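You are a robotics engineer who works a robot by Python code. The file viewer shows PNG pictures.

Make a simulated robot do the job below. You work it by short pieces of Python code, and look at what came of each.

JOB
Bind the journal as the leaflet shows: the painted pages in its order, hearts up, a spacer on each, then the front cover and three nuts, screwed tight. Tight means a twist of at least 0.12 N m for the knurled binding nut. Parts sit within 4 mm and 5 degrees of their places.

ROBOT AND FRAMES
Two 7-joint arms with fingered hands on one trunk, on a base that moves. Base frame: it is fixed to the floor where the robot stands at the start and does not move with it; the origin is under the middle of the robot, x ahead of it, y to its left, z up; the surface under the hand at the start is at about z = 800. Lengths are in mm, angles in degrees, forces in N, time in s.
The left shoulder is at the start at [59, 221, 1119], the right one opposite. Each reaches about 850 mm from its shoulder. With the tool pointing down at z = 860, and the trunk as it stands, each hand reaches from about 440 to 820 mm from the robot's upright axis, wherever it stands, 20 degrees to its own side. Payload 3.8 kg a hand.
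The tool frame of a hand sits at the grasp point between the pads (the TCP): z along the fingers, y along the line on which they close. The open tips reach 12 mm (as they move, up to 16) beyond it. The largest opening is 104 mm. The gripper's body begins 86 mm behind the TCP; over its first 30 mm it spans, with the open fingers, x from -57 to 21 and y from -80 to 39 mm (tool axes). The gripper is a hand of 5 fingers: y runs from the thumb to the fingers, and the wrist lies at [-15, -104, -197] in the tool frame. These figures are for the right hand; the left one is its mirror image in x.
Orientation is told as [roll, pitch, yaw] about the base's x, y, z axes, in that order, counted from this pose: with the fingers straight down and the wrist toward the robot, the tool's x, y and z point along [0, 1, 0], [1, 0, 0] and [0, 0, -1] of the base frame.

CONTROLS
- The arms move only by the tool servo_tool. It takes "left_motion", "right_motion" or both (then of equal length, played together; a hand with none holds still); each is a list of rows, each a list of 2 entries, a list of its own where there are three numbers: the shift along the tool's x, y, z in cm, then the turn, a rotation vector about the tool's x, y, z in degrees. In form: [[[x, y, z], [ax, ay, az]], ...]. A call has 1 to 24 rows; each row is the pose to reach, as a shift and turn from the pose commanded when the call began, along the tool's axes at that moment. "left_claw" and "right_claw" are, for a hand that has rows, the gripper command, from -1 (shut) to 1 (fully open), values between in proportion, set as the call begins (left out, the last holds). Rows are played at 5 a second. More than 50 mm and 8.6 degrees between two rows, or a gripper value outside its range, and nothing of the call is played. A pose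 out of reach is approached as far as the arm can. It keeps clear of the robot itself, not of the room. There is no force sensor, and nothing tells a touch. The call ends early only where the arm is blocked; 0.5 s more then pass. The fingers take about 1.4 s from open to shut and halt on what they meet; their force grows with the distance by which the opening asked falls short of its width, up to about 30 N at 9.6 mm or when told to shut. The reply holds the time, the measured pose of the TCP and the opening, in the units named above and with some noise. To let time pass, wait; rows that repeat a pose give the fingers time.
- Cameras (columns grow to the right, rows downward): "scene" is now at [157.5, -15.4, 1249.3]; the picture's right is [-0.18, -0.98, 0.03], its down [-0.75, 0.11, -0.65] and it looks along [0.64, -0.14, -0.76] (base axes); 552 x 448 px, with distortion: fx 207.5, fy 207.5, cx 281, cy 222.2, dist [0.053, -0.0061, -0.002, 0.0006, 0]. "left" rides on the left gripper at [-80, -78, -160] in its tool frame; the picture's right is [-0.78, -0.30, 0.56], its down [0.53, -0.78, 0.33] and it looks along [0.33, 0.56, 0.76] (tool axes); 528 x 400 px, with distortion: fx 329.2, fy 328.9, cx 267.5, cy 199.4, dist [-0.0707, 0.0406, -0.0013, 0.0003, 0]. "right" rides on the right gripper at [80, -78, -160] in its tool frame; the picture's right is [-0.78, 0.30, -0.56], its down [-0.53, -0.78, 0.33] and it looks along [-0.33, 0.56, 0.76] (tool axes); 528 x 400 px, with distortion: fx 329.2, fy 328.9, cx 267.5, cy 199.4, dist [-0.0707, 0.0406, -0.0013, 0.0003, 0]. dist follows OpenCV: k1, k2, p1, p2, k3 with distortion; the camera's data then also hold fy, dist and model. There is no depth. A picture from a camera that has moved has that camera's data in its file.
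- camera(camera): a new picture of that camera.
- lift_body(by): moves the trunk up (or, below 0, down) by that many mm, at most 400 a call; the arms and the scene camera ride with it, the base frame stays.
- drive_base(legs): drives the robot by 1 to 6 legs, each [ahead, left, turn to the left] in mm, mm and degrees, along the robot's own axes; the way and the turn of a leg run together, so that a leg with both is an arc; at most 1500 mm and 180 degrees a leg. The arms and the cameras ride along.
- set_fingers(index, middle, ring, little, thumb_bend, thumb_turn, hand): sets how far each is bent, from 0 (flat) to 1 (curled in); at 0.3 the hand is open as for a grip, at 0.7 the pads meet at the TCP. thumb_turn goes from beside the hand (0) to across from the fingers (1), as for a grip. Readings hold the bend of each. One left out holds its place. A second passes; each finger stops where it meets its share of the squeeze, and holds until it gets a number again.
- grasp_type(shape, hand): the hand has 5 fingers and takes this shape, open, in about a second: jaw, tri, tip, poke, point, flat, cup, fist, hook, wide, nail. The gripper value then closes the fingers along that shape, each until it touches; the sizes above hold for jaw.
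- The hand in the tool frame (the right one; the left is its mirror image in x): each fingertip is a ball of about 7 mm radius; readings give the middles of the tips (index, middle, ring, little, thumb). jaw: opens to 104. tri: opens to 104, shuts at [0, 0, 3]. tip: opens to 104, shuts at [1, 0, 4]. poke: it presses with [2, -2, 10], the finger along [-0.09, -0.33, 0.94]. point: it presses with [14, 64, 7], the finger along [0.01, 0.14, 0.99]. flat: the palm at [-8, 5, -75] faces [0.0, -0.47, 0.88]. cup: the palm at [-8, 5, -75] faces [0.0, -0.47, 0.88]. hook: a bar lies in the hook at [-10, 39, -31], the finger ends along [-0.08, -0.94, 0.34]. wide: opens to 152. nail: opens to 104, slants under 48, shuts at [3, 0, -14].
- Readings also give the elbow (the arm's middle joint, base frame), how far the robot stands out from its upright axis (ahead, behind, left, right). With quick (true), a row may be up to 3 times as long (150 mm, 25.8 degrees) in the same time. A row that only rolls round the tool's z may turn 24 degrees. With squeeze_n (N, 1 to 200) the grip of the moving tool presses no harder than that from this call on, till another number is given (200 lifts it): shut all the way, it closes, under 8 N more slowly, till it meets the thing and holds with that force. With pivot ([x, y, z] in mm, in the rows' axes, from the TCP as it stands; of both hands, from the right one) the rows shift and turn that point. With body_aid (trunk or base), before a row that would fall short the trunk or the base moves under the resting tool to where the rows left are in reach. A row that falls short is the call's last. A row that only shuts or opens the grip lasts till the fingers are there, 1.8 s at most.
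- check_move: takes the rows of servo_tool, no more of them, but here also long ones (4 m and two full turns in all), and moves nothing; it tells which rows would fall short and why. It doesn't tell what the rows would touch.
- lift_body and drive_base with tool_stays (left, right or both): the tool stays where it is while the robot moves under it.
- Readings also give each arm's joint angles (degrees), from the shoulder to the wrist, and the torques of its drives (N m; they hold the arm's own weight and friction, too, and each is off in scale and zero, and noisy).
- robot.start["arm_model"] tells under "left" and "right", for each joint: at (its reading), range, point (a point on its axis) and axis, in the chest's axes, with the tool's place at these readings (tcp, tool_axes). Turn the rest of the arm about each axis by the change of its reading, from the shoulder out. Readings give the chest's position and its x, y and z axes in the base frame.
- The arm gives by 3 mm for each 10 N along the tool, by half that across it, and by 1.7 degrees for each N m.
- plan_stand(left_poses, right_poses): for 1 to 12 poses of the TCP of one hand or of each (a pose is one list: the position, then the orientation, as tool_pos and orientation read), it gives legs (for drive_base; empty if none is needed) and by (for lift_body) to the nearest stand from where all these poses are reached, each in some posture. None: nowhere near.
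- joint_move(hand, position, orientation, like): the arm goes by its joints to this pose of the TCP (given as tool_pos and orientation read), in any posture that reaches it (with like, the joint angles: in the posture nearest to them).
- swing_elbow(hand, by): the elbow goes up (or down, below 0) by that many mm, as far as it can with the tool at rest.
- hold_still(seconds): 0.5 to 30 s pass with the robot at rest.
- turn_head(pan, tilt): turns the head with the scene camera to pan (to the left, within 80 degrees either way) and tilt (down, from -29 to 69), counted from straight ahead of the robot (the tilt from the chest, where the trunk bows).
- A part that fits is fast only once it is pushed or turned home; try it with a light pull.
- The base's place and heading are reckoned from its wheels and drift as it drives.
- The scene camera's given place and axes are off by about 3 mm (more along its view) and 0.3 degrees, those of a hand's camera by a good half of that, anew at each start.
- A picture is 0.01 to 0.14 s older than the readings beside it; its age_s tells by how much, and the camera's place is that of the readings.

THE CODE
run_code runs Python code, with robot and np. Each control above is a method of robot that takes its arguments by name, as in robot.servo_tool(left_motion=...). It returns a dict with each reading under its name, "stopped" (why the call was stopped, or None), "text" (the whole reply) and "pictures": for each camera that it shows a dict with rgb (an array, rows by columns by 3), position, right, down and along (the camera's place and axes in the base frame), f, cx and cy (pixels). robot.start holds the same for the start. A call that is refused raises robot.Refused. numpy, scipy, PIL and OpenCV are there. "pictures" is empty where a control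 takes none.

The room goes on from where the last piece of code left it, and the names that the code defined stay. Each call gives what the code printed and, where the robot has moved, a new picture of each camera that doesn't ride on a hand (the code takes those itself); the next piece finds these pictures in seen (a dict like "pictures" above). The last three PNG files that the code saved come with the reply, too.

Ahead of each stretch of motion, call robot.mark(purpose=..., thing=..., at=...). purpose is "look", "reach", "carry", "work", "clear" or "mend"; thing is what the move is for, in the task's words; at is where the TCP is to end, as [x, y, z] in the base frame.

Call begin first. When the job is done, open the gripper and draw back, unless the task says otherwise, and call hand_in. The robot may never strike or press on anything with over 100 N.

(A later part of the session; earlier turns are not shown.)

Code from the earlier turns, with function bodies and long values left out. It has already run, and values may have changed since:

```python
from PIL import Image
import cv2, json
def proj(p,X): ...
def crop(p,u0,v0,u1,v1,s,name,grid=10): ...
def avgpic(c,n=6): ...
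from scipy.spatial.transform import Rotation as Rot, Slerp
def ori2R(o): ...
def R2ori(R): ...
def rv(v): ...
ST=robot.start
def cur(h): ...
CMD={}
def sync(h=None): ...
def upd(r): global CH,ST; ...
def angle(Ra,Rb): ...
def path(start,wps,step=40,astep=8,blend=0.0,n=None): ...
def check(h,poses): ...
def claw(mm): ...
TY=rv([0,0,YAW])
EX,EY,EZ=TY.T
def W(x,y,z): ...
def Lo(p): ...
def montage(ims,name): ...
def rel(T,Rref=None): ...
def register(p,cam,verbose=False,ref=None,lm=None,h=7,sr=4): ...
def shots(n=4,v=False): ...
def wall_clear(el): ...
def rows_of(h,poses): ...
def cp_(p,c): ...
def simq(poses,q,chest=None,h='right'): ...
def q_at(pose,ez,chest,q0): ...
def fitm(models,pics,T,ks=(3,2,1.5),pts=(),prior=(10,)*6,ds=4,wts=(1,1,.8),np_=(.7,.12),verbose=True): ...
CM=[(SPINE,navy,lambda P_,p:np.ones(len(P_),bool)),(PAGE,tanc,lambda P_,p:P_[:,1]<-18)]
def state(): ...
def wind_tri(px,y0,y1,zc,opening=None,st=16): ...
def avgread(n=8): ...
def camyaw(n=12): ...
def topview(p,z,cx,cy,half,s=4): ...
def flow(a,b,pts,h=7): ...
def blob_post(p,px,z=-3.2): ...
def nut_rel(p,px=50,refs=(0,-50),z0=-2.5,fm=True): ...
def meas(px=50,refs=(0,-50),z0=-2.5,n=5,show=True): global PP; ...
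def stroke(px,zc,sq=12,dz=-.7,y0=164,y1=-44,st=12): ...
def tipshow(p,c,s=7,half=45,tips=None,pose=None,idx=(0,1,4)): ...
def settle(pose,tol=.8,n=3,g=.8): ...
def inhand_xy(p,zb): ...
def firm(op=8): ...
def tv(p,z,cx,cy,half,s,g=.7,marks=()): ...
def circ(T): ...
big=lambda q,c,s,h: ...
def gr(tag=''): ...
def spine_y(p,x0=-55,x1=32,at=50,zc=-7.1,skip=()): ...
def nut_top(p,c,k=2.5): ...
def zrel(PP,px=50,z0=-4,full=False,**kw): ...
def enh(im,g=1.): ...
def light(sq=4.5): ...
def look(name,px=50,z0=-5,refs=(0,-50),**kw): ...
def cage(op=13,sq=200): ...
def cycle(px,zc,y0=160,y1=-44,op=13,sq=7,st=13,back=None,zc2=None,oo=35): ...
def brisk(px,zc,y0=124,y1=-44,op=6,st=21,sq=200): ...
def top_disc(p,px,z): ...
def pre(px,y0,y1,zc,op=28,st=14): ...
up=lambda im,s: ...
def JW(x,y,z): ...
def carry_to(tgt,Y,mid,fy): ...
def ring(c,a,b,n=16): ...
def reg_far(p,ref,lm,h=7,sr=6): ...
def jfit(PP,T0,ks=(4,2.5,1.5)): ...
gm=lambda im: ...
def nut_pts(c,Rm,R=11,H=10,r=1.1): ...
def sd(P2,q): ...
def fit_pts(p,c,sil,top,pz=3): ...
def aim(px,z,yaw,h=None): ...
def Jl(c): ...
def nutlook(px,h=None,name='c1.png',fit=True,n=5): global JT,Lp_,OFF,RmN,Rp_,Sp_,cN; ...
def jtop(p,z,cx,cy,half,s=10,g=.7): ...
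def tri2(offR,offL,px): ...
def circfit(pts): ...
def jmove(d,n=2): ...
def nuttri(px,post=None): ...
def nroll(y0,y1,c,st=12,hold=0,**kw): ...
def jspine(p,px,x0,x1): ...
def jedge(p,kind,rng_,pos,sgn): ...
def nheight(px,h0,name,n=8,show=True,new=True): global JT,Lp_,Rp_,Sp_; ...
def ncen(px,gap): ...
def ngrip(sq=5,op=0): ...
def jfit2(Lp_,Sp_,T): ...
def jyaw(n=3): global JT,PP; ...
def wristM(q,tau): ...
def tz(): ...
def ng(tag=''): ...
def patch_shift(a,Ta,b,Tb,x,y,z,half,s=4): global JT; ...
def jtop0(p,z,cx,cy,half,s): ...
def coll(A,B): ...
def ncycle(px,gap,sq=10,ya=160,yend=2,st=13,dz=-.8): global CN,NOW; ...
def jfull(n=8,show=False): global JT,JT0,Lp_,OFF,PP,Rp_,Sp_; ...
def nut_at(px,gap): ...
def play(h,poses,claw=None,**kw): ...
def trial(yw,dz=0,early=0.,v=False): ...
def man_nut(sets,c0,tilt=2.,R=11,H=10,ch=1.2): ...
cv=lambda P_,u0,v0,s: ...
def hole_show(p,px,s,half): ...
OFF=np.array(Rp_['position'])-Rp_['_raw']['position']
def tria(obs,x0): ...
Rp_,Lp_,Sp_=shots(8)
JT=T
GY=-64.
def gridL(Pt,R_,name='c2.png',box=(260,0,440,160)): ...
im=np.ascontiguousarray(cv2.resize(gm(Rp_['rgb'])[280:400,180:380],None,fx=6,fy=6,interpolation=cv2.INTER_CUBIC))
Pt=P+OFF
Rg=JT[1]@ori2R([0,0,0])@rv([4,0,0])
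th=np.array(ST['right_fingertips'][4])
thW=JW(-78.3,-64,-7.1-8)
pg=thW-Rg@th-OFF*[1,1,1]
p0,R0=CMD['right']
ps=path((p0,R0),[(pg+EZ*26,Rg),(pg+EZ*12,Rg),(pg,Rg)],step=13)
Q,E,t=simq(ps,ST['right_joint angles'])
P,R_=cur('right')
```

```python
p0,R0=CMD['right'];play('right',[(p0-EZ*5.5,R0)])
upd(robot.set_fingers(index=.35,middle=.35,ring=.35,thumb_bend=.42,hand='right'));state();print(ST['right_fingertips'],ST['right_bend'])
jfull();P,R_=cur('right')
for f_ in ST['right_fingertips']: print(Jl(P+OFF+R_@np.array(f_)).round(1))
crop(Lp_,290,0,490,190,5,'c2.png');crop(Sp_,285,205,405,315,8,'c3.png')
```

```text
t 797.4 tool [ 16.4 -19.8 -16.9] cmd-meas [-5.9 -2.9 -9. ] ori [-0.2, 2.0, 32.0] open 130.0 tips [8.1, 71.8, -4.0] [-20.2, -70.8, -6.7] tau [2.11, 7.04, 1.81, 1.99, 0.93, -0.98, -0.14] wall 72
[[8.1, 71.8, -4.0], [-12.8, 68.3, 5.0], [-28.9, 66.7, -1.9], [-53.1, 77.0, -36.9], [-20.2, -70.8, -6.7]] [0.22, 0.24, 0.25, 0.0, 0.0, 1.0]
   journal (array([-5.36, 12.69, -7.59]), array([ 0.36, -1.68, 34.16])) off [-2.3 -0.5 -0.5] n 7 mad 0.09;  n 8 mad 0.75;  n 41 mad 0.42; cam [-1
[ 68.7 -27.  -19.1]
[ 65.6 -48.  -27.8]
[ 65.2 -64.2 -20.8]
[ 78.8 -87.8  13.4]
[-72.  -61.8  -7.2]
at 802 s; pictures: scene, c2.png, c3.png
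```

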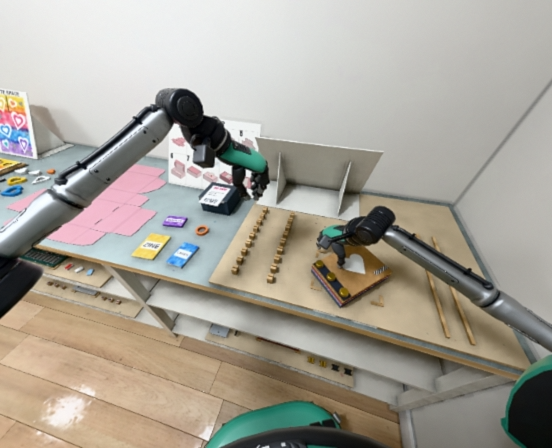

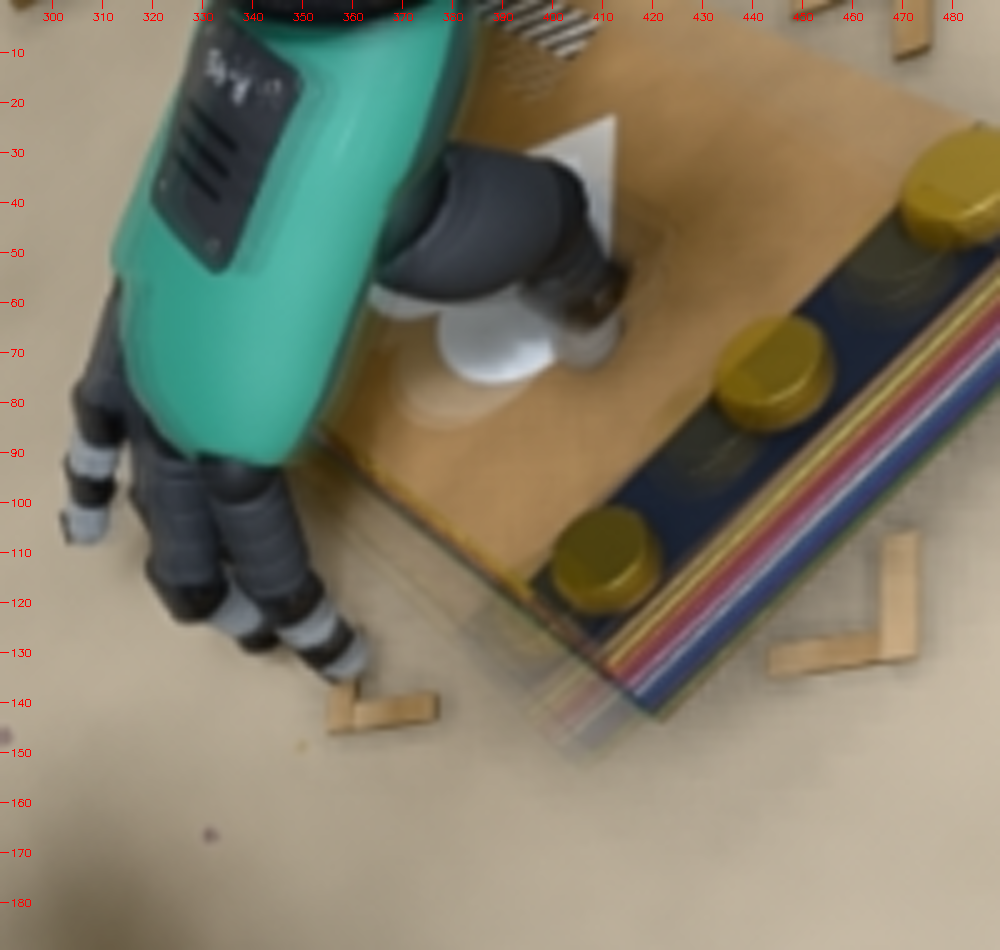

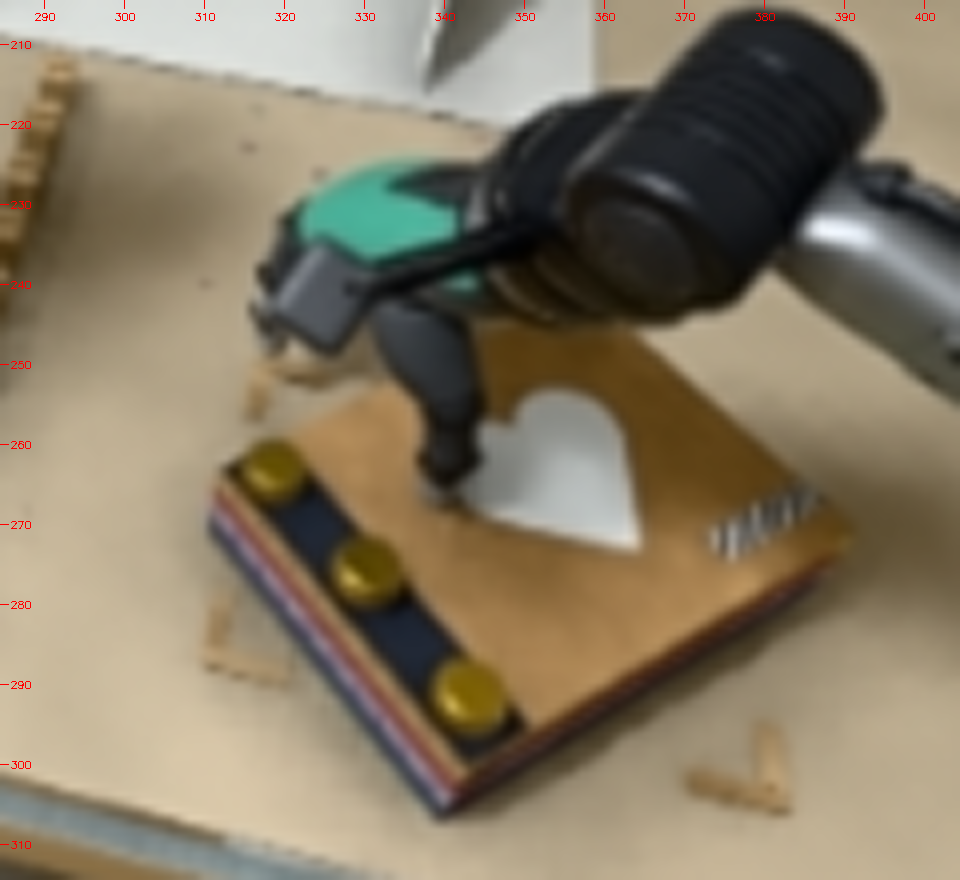

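```python
robot.mark(purpose='mend',thing='the journal: lift the thumb off its cover',at=[float(v) for v in CMD['right'][0]+EZ*45])
p0,R0=CMD['right'];ps=[(p0+EZ*k,R0) for k in (12,28,45)]
Q,E,t=simq(ps,ST['right_joint angles']);print(t);assert min(wall_clear(e) for e in E)>45
play('right',ps);state();print(ST['right_fingertips'],ST['right_bend'])
Rp_,Lp_,Sp_=shots(8)
crop(Lp_,328,0,528,190,5,'c2.png');crop(Sp_,285,215,405,325,8,'c3.png');Image.fromarray(gm(cv2.resize(Rp_['rgb'],None,fx=2,fy=2,interpolation=cv2.INTER_CUBIC))).save('c1.png')
```

```text
wall 66 table 175 err 0.0 min|j6| 65 margin [79, 74, 122, 24, 126, 45, 145] maxdq 2
OFF 19.6 2.9 time: 803.0
Traceback (most recent call last):
  File "code327", line 4, in <module>
    play('right',ps);state();print(ST['right_fingertips'],ST['right_bend'])
    ~~~~^^^^^^^^^^^^
  File "code295", line 13, in play
    print('OFF',round(e,1),round(ea,1),r['text'].split('\n')[0]);raise RuntimeError('off its aim')
                                                                 ^^^^^^^^^^^^^^^^^^^^^^^^^^^^^^^^^
RuntimeError: off its aim
at 803 s; pictures: scene
```

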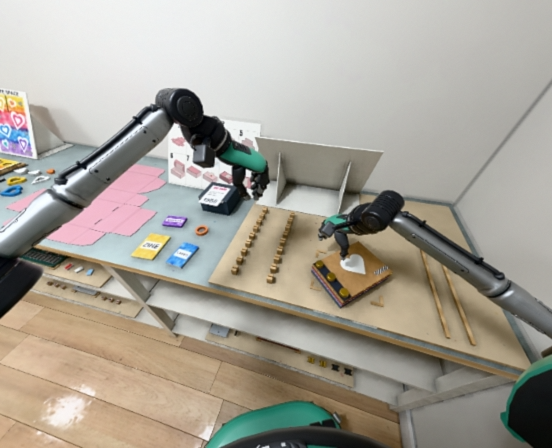

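```python
print(ST['text']);print(CMD['right'][0],R2ori(CMD['right'][1]));state();print(ST['right_fingertips'],ST['right_bend'])
Rp_,Lp_,Sp_=shots(8)
crop(Lp_,328,0,528,190,5,'c2.png');crop(Sp_,285,215,405,325,8,'c3.png');Image.fromarray(gm(cv2.resize(Rp_['rgb'],None,fx=2,fy=2,interpolation=cv2.INTER_CUBIC))).save('c1.png')
```

```text
time: 803.0
left_tool_pos: [473.3, 147.6, 1060.1]
left_orientation: [7.1, 0.9, -59.8]
left_opening: 4.8
left_shape: jaw
left_bend: [0.68, 0.68, 0.68, 0.68, 0.68, 1.0]
left_fingertips: [[-5.9, 9.1, 4.0], [10.9, 9.9, 4.3], [27.7, 9.9, -1.3], [42.8, 12.4, -11.7], [-0.2, -10.1, 2.5]]
left_joint angles: [73.2, 21.7, -55.2, 85.7, 77.3, -78.4, -28.1]
left_joint torques: [15.98, -1.23, 6.78, 3.04, 0.3, 0.74, -0.01]
left_elbow: [145.2, 371.6, 1139.4]
right_tool_pos: [479.2, -74.0, 903.2]
right_orientation: [-1.1, 5.4, 31.9]
right_opening: 75.8
right_shape: fingers
right_bend: [0.35, 0.35, 0.35, 0.0, 0.58, 1.0]
right_fingertips: [[6.1, 51.6, 4.2], [-10.5, 53.4, 4.1], [-28.6, 53.4, 0.1], [-52.1, 76.2, -37.0], [-9.5, -37.3, 1.4]]
right_joint angles: [20.4, 50.8, -24.6, 119.0, 39.9, -76.4, 26.6]
right_joint torques: [7.78, 6.18, 7.59, 3.93, -0.2, 0.42, 0.12]
right_elbow: [224.4, -390.8, 1044.0]
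right joints allow a turn about the tool's z of: [60.0, -200.0]
trunk travel left (down, up): [-297.0, 160.0]
robot x, y, heading: [-28.4, -18.8, 20.1]
stands out: [589.0, 335.0, 385.0, 520.0]
chest position: [-40.2, -22.6, 1224.7]
chest axes: [[0.9358, 0.3456, -0.0691], [-0.3464, 0.9381, 0.0002], [0.0649, 0.0238, 0.9976]]
head pan, tilt: [-10.4, 39.4]
[475.09 -78.78 884.6 ] [-0.31  2.65 32.31]
t 803.0 tool [ 14.2 -17.5  37.7] cmd-meas [ -3.7  -5.1 -18.6] ori [-1.1, 5.4, 31.9] open 75.8 tips [6.1, 51.6, 4.2] [-9.5, -37.3, 1.4] tau [7.78, 6.18, 7.59, 3.93, -0.2, 0.42, 0.12] wall 83
[[6.1, 51.6, 4.2], [-10.5, 53.4, 4.1], [-28.6, 53.4, 0.1], [-52.1, 76.2, -37.0], [-9.5, -37.3, 1.4]] [0.35, 0.35, 0.35, 0.0, 0.58, 1.0]
at 803 s; pictures: c2.png, c3.png, c1.png
```

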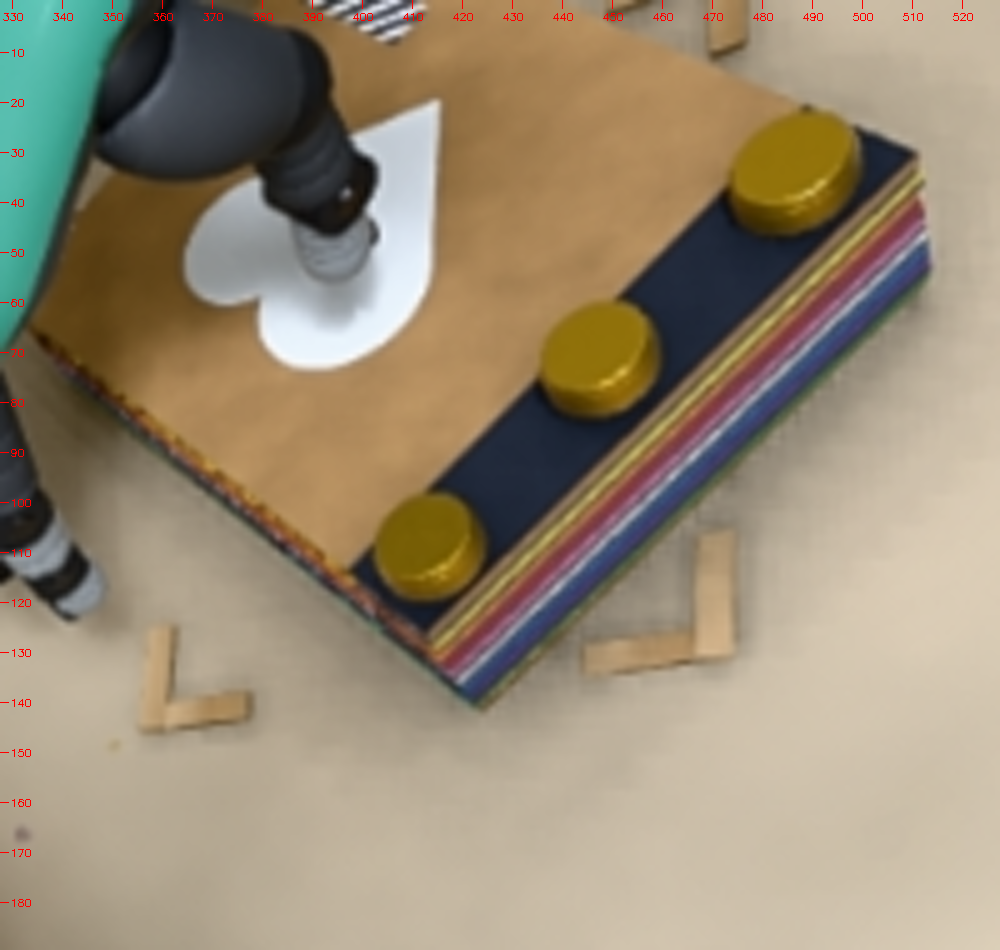

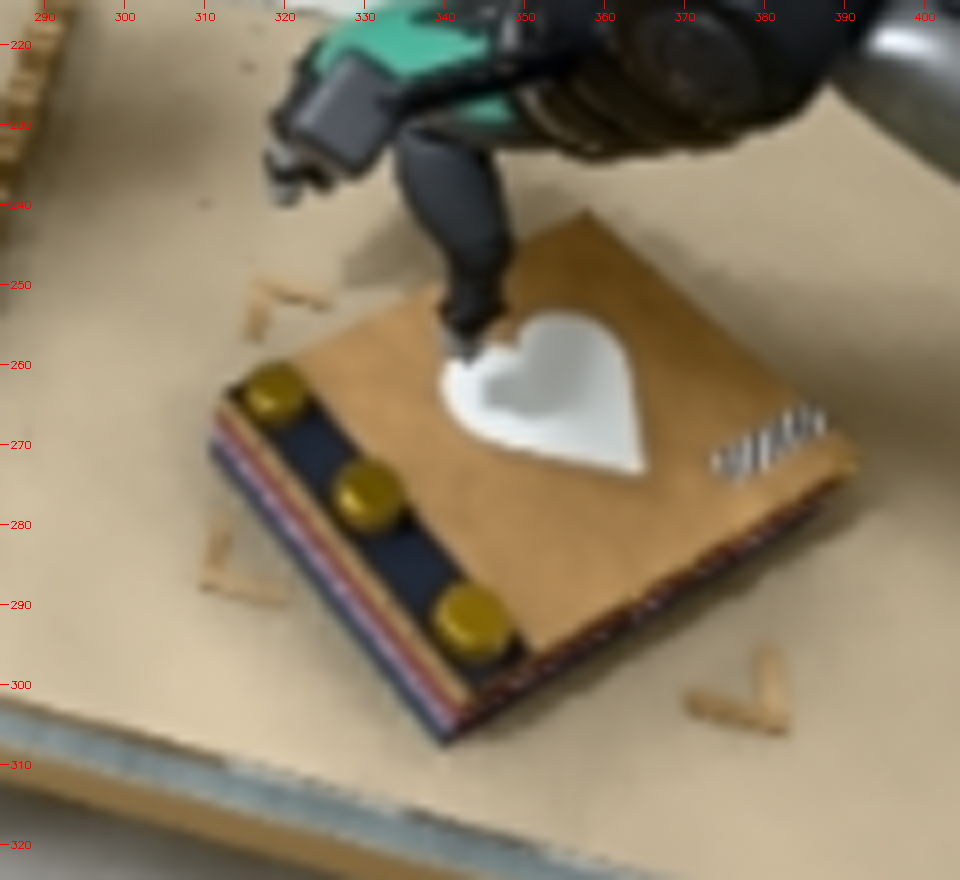

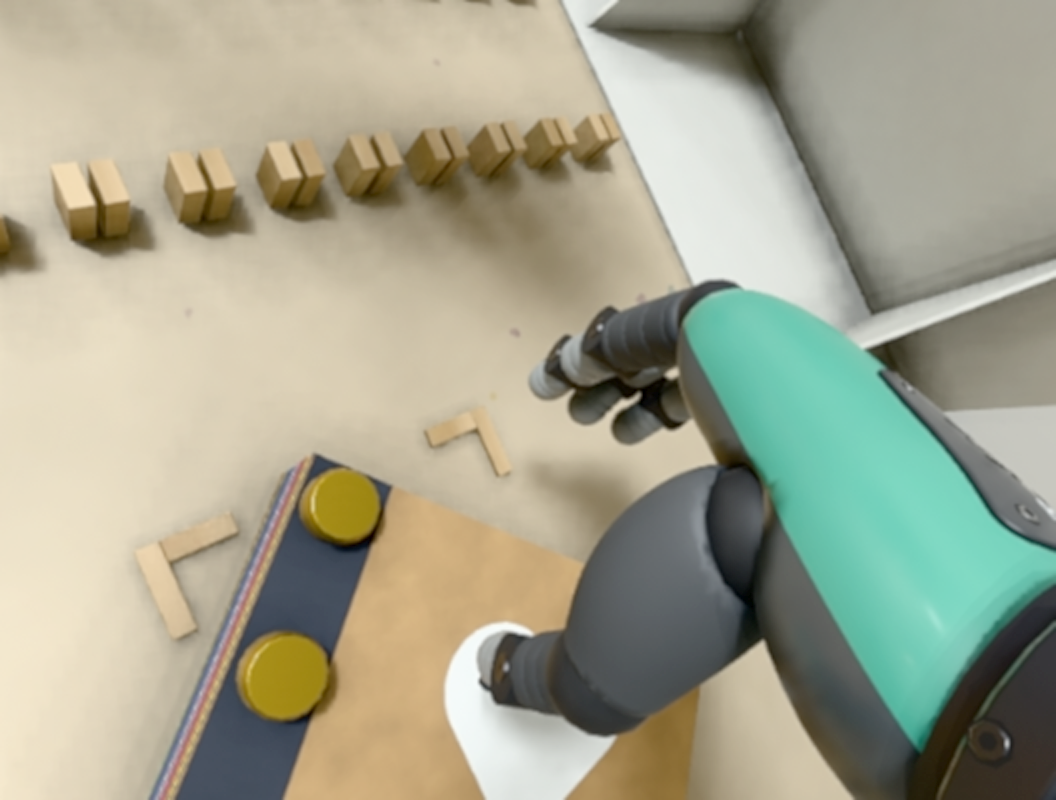

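```python
sync('right')
pts=[(1,(-65,12.5,1.5),(511,30)),(1,(-65,-14.4,1.5),(488,20.5)),(1,(65,12.5,1.5),(413.3,126.3)),(1,(65,-14.4,1.5),(398,113.3)),(2,(65,-167.5,1.5),(357.6,240.5)),(2,(-65,-167.5,1.5),(392,271))]
T=(W(-55,-25,-8),TY@rv([0,0,48]))
T=fitm(CM,[Rp_,Lp_,Sp_],T,ks=(0,),pts=pts,prior=(30,30,2,2,2,20));print(rel(T))
JT=T;jfull();jfull()
for px,g in((-50,1),(0,5),(50,1)): c_=nut_at(px,g)
for x,y in((-65,12.5),(65,12.5),(65,-167.5),(-65,-167.5)): print(Lo(JW(x,y,-7.1)).round(1))
montage([jtop(Lp_,-7.1,0,-75,110,4),jtop(Sp_,-7.1,0,-75,110,4)],'c1.png')
```

```text
cam [0. 0. 0. 0. 0. 0.]
(array([-56.07, -29.52,  -9.75]), array([-0.22, -0.77, 45.47]))
   journal (array([-55.96, -28.71,  -8.63]), array([-0.11, -0.2 , 44.61])) off [-0.5  1.1 -0.7] n 65 mad 0.11;  n 71 mad 0.09;  n 74 mad 0.09; cam [
   journal (array([-55.98, -28.5 ,  -8.37]), array([-0.08, -0.09, 44.57])) off [-0.4  1.3 -0.6] n 65 mad 0.14;  n 74 mad 0.1;  n 73 mad 0.1; cam [-1
   nut [-49.51  -1.66  -6.24] in tool [  24.5 -107.4   53. ]
   nut [ 1.06 -0.46 -1.92] in tool [ 32.4 -58.1  43.8]
   nut [50.63  0.48 -5.42] in tool [40.1 -9.1 42.5]
[-111.1  -65.2   -6.9]
[-18.5  26.   -6.8]
[ 107.9 -102.2   -6.5]
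[  15.3 -193.4   -6.6]
at 803 s; pictures: c1.png
```

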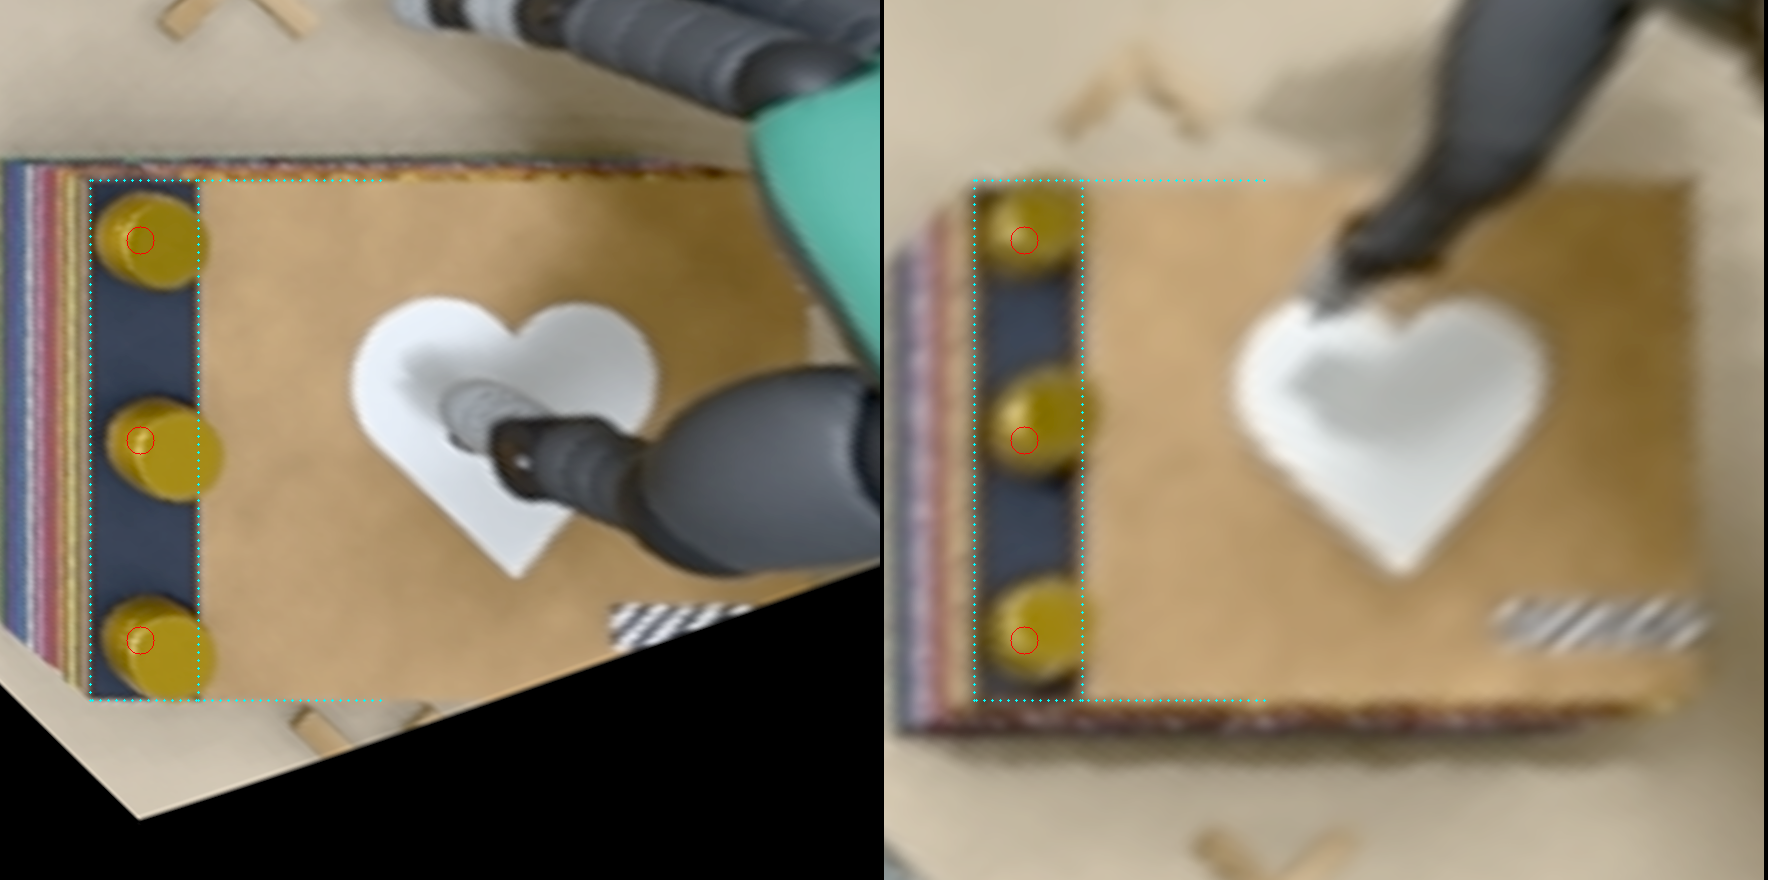

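```python
Rp_,Lp_,Sp_=shots(12);JT=jfit((Rp_,Lp_,Sp_),JT)
zm=811.6-865.51
def jstrip(p,z,x0,x1,y0,y1,s=8,g=.7):
    xs=np.arange(x0,x1,1/s);ys=np.arange(y1,y0,-1/s);X,Y=np.meshgrid(xs,ys)
    Pw=JW(0,0,z)+X.ravel()[:,None]*JT[1][:,0]+Y.ravel()[:,None]*JT[1][:,1]
    uv=proj(p,Pw).reshape(X.shape+(2,)).astype(np.float32);im=(255*(cv2.remap(p['rgb'],uv[...,0],uv[...,1],cv2.INTER_CUBIC)/255.)**g).astype(np.uint8).copy()
    for x in np.arange(-65,66,2.):
        for y in (12.5,-167.5): cv2.circle(im,(int(round((x-x0)*s)),int(round((y1-y)*s))),1,(255,0,255),-1)
    for y in np.arange(-167.5,13,2.):
        for x in (-65,65): cv2.circle(im,(int(round((x-x0)*s)),int(round((y1-y)*s))),1,(255,0,255),-1)
    return im
Image.fromarray(np.vstack([jstrip(Lp_,zm,-75,75,0,25,10),jstrip(Rp_,zm,-75,75,0,25,10),jstrip(Sp_,zm,-75,75,0,25,10)])).save('c1.png')
Image.fromarray(np.vstack([np.rot90(jstrip(Lp_,zm,52,78,-178,22,8)),np.rot90(jstrip(Sp_,zm,-78,-52,-178,22,8))])).save('c2.png')
montage([tv(Lp_,zm+4,60,5,25,16),tv(Rp_,zm+4,60,5,25,16)],'c3.png')
```

```text
n 64 mad 0.13;  n 74 mad 0.1;  n 74 mad 0.12; cam [-1.2 -0.8  0.1 -0.   0.1 -0.1]
(array([-55.99, -28.49,  -8.35]), array([-0.09, -0.08, 44.58]))
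at 803 s; pictures: c1.png, c2.png, c3.png
```

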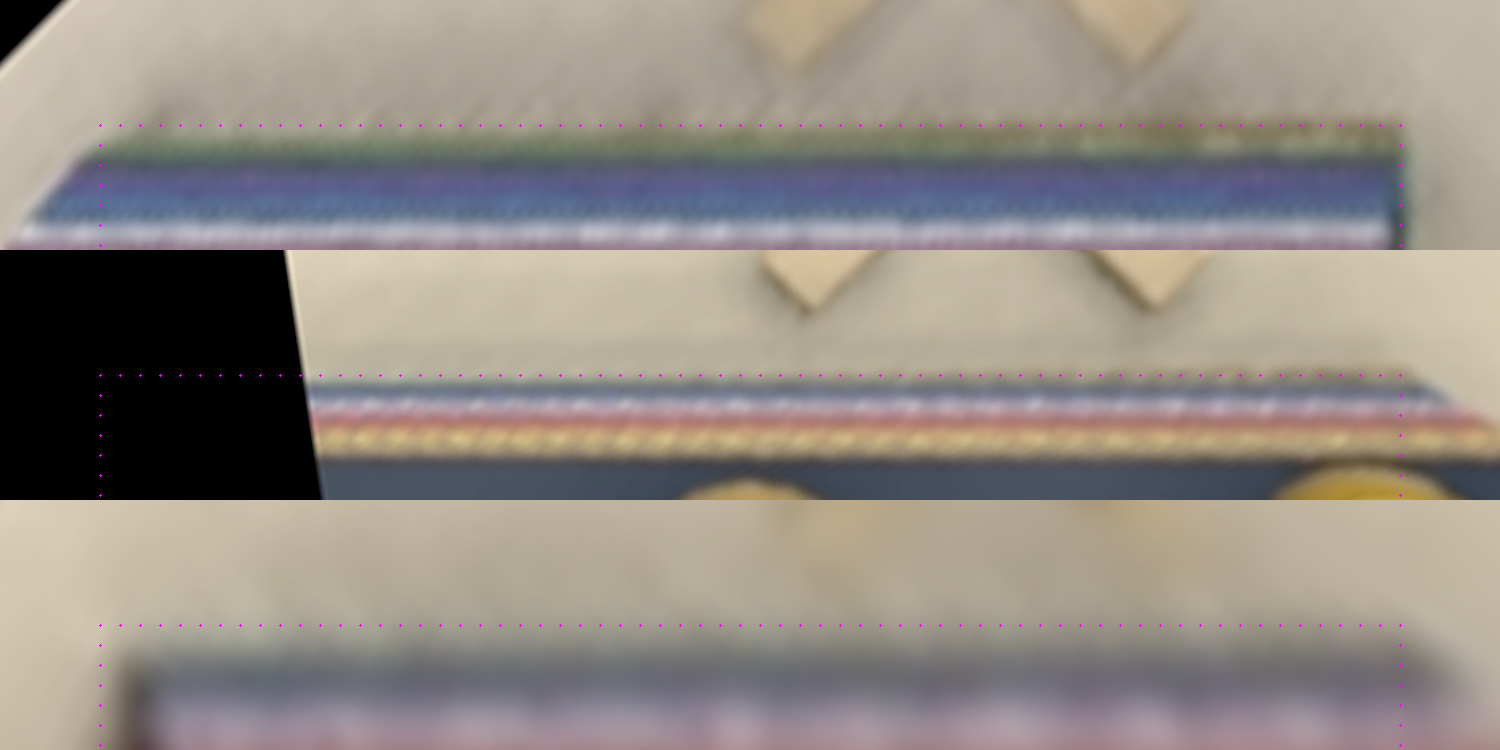

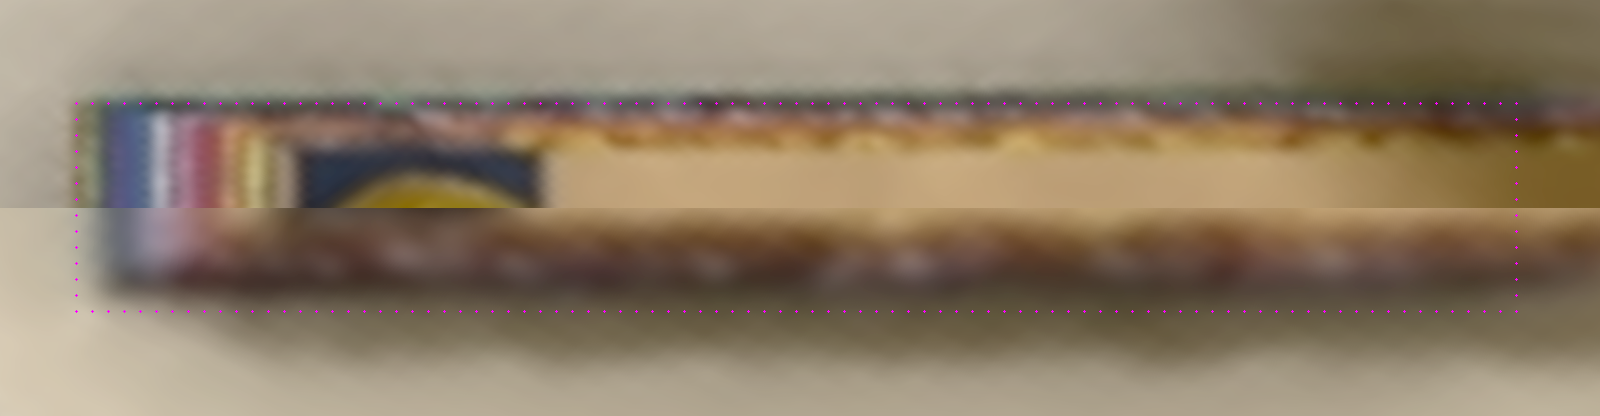

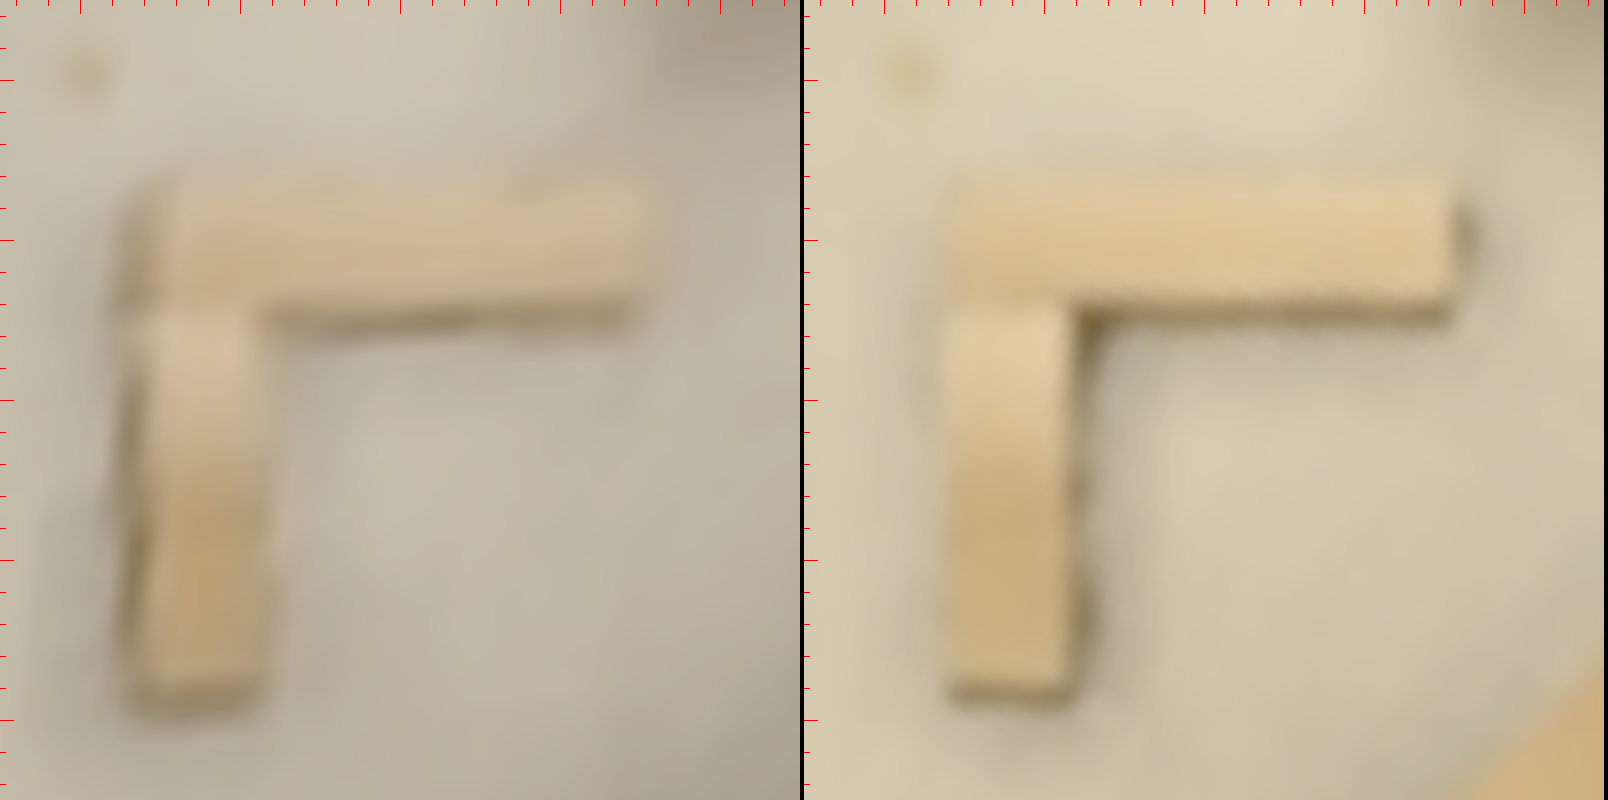

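```python
ZC=-53.9+22     # contact height, journal z
def holdposes(T,gapL,gapR,tipsR,tipL,dz=0,lean=12,offL=-35):
    """hand poses for a journal at T=(origin,R); gaps are the clearances of the balls to the faces"""
    t,R=T;J=lambda x,y,z:t+R@np.array([x,y,z+8.6])
    Rr=R@rv([-lean,0,0])@ori2R([0,0,0])
    if (Rr@np.array([0,0,-1.]))@R[:,1]>0: Rr=R@rv([lean,0,0])@ori2R([0,0,0])
    a,b=[Rr@np.array(v) for v in tipsR];d=(a-b)@R;Rr=R@rv([0,0,-np.degrees(np.arctan2(d[1],d[0]))])@R.T@Rr
    m=Rr@(np.array(tipsR[0])+np.array(tipsR[1]))/2;pr=J(0,-167.5-7.3-gapR,ZC+dz)-m
    Rl=R@rv([-lean,0,0])@ori2R([0,0,offL])
    if (Rl@np.array([0,0,-1.]))@R[:,1]<0: Rl=R@rv([lean,0,0])@ori2R([0,0,offL])
    pl=J(0,12.5+7+gapL,ZC+dz)-Rl@np.array(tipL)
    return (pl,Rl),(pr,Rr)
tipsR=[(3,27,4),(0,-28,3)];tipL=(-5.9,7,4)
HOME=(W(0.4,0.5,-8.6),TY.copy())
def Tmix(T0,T1,s,up=0):
    c=np.array([0,-77.5,0]);R=Slerp([0,1],Rot.from_matrix([T0[1],T1[1]]))(s).as_matrix();cc=(T0[0]+T0[1]@c)*(1-s)+(T1[0]+T1[1]@c)*s
    return cc-R@c+EZ*up,R
L0,R0p=holdposes(JT,10,10,tipsR,tipL);print(L0[0].round(),R2ori(L0[1]),R0p[0].round(),R2ori(R0p[1]))
seq=[holdposes(Tmix(JT,HOME,s,12),0,0,tipsR,tipL) for s in np.linspace(0,1,7)];print(seq[-1][0][0].round(),R2ori(seq[-1][0][1]),seq[-1][1][0].round(),R2ori(seq[-1][1][1]))
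pr=path(CMD['right'],[(R0p[0]+EZ*65,R0p[1]),R0p],blend=.5)+[s[1] for s in seq]
for dz in (0,-30,-50,-70):
    q=ST['right_joint angles'] if dz==0 else q_at(CMD['right'],ST['right_elbow'][2]+dz,None,np.array(ST['right_joint angles']))[0]
    Q,E,t=simq(pr,q);print('R',dz,len(pr),t,E[-8].round(),E[-1].round())
print(check('right',pr))
sync('left')
pl=path(CMD['left'],[(L0[0]+EZ*70+JT[1][:,1]*15,L0[1]),L0],blend=.5)+[s[0] for s in seq]
Q,E,t=simq(pl,ST['left_joint angles'],h='left');print('L',len(pl),t,Q[-8].round(),Q[-1].round(),E[-8].round(),E[-1].round());print(check('left',pl))
```

```text
[382. -51. 836.] [-9.95 -6.95  5.4 ] [ 528. -223.  837.] [11.89 -0.05 36.53]
[467. -26. 848.] [ -9.88  -6.85 -39.19] [ 453. -231.  849.] [12.    0.   -8.05]
R 0 13 wall -8 table 196 err 0.0 min|j6| 43 margin [35, 69, 129, 17, 81, 46, 118] maxdq 13 [ 176. -451. 1079.] [  65. -451. 1045.]
R -30 13 wall 28 table 169 err 0.0 min|j6| 56 margin [40, 56, 128, 17, 91, 40, 131] maxdq 10 [ 162. -423. 1033.] [  43. -405.  999.]
R -50 13 wall 57 table 154 err 0.0 min|j6| 63 margin [44, 47, 126, 17, 97, 36, 139] maxdq 8 [ 156. -399. 1008.] [  33. -370.  975.]
R -70 13 wall 88 table 143 err 0.0 min|j6| 69 margin [48, 38, 123, 17, 103, 31, 148] maxdq 8 [ 153. -371.  985.] [  28. -327.  954.]
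every row is in reach
L 18 wall 723 table 248 err 0.0 min|j6| 40 margin [100, 28, 67, 31, 92, 32, 99] maxdq 17 [ 40.   7. -79. 100.  -1. -74.  73.] [ 61.   9. -80.  75.  65. -41.   4.] [ 83. 268. 988.] [ 148.  301. 1068.]
every row is in reach
at 803 s; pictures: scene
```

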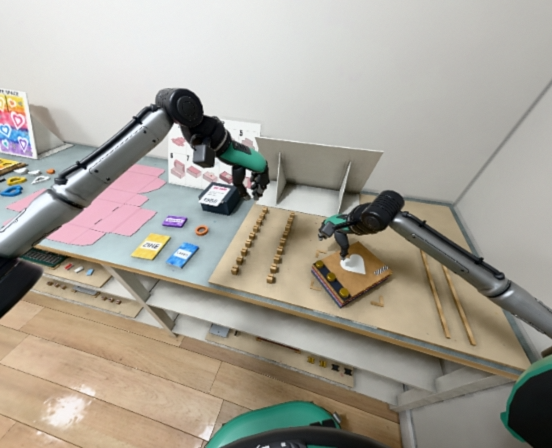

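```python
def play2(pl,pr,tol=9,**kw):
    assert len(pl)==len(pr)<=24
    r=upd(robot.servo_tool(left_motion=rows_of('left',pl),right_motion=rows_of('right',pr),**kw));CMD['left']=pl[-1];CMD['right']=pr[-1]
    if r.get('stopped'): print(r['text']);sync();raise RuntimeError('stopped')
    for h in ('left','right'):
        e=(cur(h)[0]-CMD[h][0]);ea=angle(cur(h)[1],CMD[h][1]);print(h,'t',r['time'],'off(J)',(e@JT[1]).round(1),round(ea,1),r[h+'_fingertips'][0],r[h+'_fingertips'][4],r[h+'_joint torques'])
    print('wall',round(wall_clear(np.array(ST['right_elbow']))))
    for h in ('left','right'):
        if np.linalg.norm(cur(h)[0]-CMD[h][0])>tol: raise RuntimeError(h+' off its aim')
robot.mark(purpose='mend',thing='the journal: take it between both hands to set it back in its corner blocks',at=[float(v) for v in R0p[0]])
upd(robot.swing_elbow(hand='right',by=-70));print(ST['right_elbow'],cur('right')[0]-CMD['right'][0])
upd(robot.grasp_type(shape='tip',hand='right'));print(ST['right_fingertips'])
L0,R0p=holdposes(JT,12,12,tipsR,tipL)
n=12
pr=path(CMD['right'],[(R0p[0]+EZ*68,R0p[1]),(R0p[0]+EZ*35,R0p[1])],blend=.4,n=n)
pl=path(CMD['left'],[(L0[0]+EZ*80+JT[1][:,1]*20,L0[1]),(L0[0]+EZ*35,L0[1])],blend=.4,n=n)
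Q,E,t=simq(pr,ST['right_joint angles']);print(t);assert min(wall_clear(e) for e in E)>55
print(robot.check_move(left_motion=rows_of('left',pl),right_motion=rows_of('right',pr))['text'].split('\n')[0])
print([(Jl(p).round().tolist()) for p,R in pr]);print([(Jl(p).round().tolist()) for p,R in pl]);print(max(angle(pl[i][1],pl[i+1][1]) for i in range(n-1)))
```

```text
[184.9, -328.4, 973.6] [-0.4 -0.7 -1.1]
[[-0.1, 58.7, 1.6], [-9.1, -3.2, -44.1], [-24.9, -6.7, -51.1], [-35.9, -8.2, -54.9], [-0.9, -59.1, 2.5]]
wall 90 table 138 err 0.0 min|j6| 76 margin [70, 54, 129, 26, 103, 29, 151] maxdq 3
every row is in reach
[[52.0, -56.0, 38.0], [46.0, -71.0, 38.0], [40.0, -86.0, 38.0], [35.0, -101.0, 38.0], [29.0, -116.0, 38.0], [23.0, -131.0, 38.0], [17.0, -146.0, 39.0], [12.0, -160.0, 39.0], [6.0, -175.0, 39.0], [2.0, -185.0, 34.0], [0.0, -189.0, 22.0], [0.0, -189.0, 6.0]]
[[176.0, 125.0, 181.0], [157.0, 119.0, 167.0], [139.0, 112.0, 153.0], [120.0, 105.0, 139.0], [101.0, 98.0, 125.0], [82.0, 91.0, 112.0], [63.0, 84.0, 98.0], [44.0, 78.0, 84.0], [25.0, 71.0, 70.0], [6.0, 64.0, 56.0], [-2.0, 54.0, 34.0], [-2.0, 41.0, 5.0]]
6.376942551166401
at 805 s; pictures: scene
```

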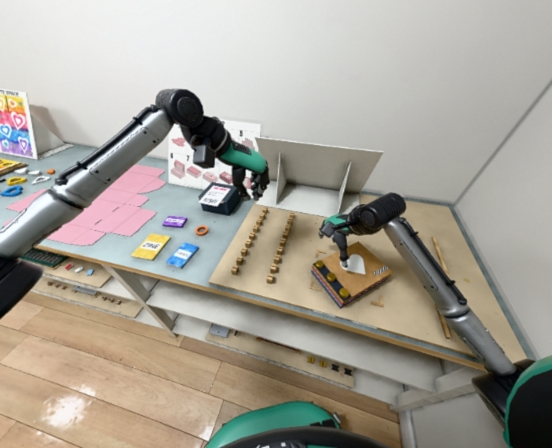

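```python
play2(pl,pr,left_claw=-1,right_claw=claw(42),squeeze_n=200)
Rp_=cp_(avgpic('right',6),'right');Lq=cp_(avgpic('left',6),'left');Sp_=register(avgpic('scene',6),'scene',False)
def outl(p,T,s=2,tips=None,box=None):
    im=np.ascontiguousarray(cv2.resize(gm(p['rgb']),None,fx=s,fy=s,interpolation=cv2.INTER_CUBIC));t,R=T
    def dots(P_,col):
        for uv in proj(p,P_).reshape(-1,2):
            if abs(uv).max()<3000: cv2.circle(im,(int(round((uv[0]+.5)*s)),int(round((uv[1]+.5)*s))),1,col,-1)
    e=[(x,y) for x in np.arange(-65,66,4.) for y in (12.5,-167.5)]+[(x,y) for y in np.arange(-167.5,13,4.) for x in (-65,65)]
    dots([t+R@np.array([x,y,1.5]) for x,y in e],(0,255,255));dots([t+R@np.array([x,y,-45.3]) for x,y in e],(255,0,255))
    for sx,x0 in((1,-65.3),(-1,66.1)):
        for sy,y0 in((-1,13.6),(1,-167.4)):
            dots([W(x0+sx*k,y0,-49.9) for k in range(0,25,3)]+[W(x0,y0+sy*k,-49.9) for k in range(0,25,3)],(255,0,0))
    return im if box is None else im[box[1]*s:box[3]*s,box[0]*s:box[2]*s]
Image.fromarray(outl(Rp_,JT)).save('c1.png');Image.fromarray(outl(Lq,JT)).save('c2.png');Image.fromarray(outl(Sp_,JT,6,box=(270,200,430,330))).save('c3.png')
```

```text
left t 810.3 off(J) [-1.9 -0.7  1.3] 0.2 [-6.5, 4.2, 4.9] [0.3, 1.7, 0.4] [9.58, -5.57, 5.01, 5.93, -0.77, 0.51, -0.02]
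right t 810.3 off(J) [-0.2 -0.2 -1.4] 0.3 [-0.4, 28.1, 3.3] [-0.3, -29.8, 3.5] [5.98, 9.94, 5.89, 5.88, 0.68, 0.47, 0.21]
wall 92
at 813 s; pictures: scene, c1.png, c2.png, c3.png
```

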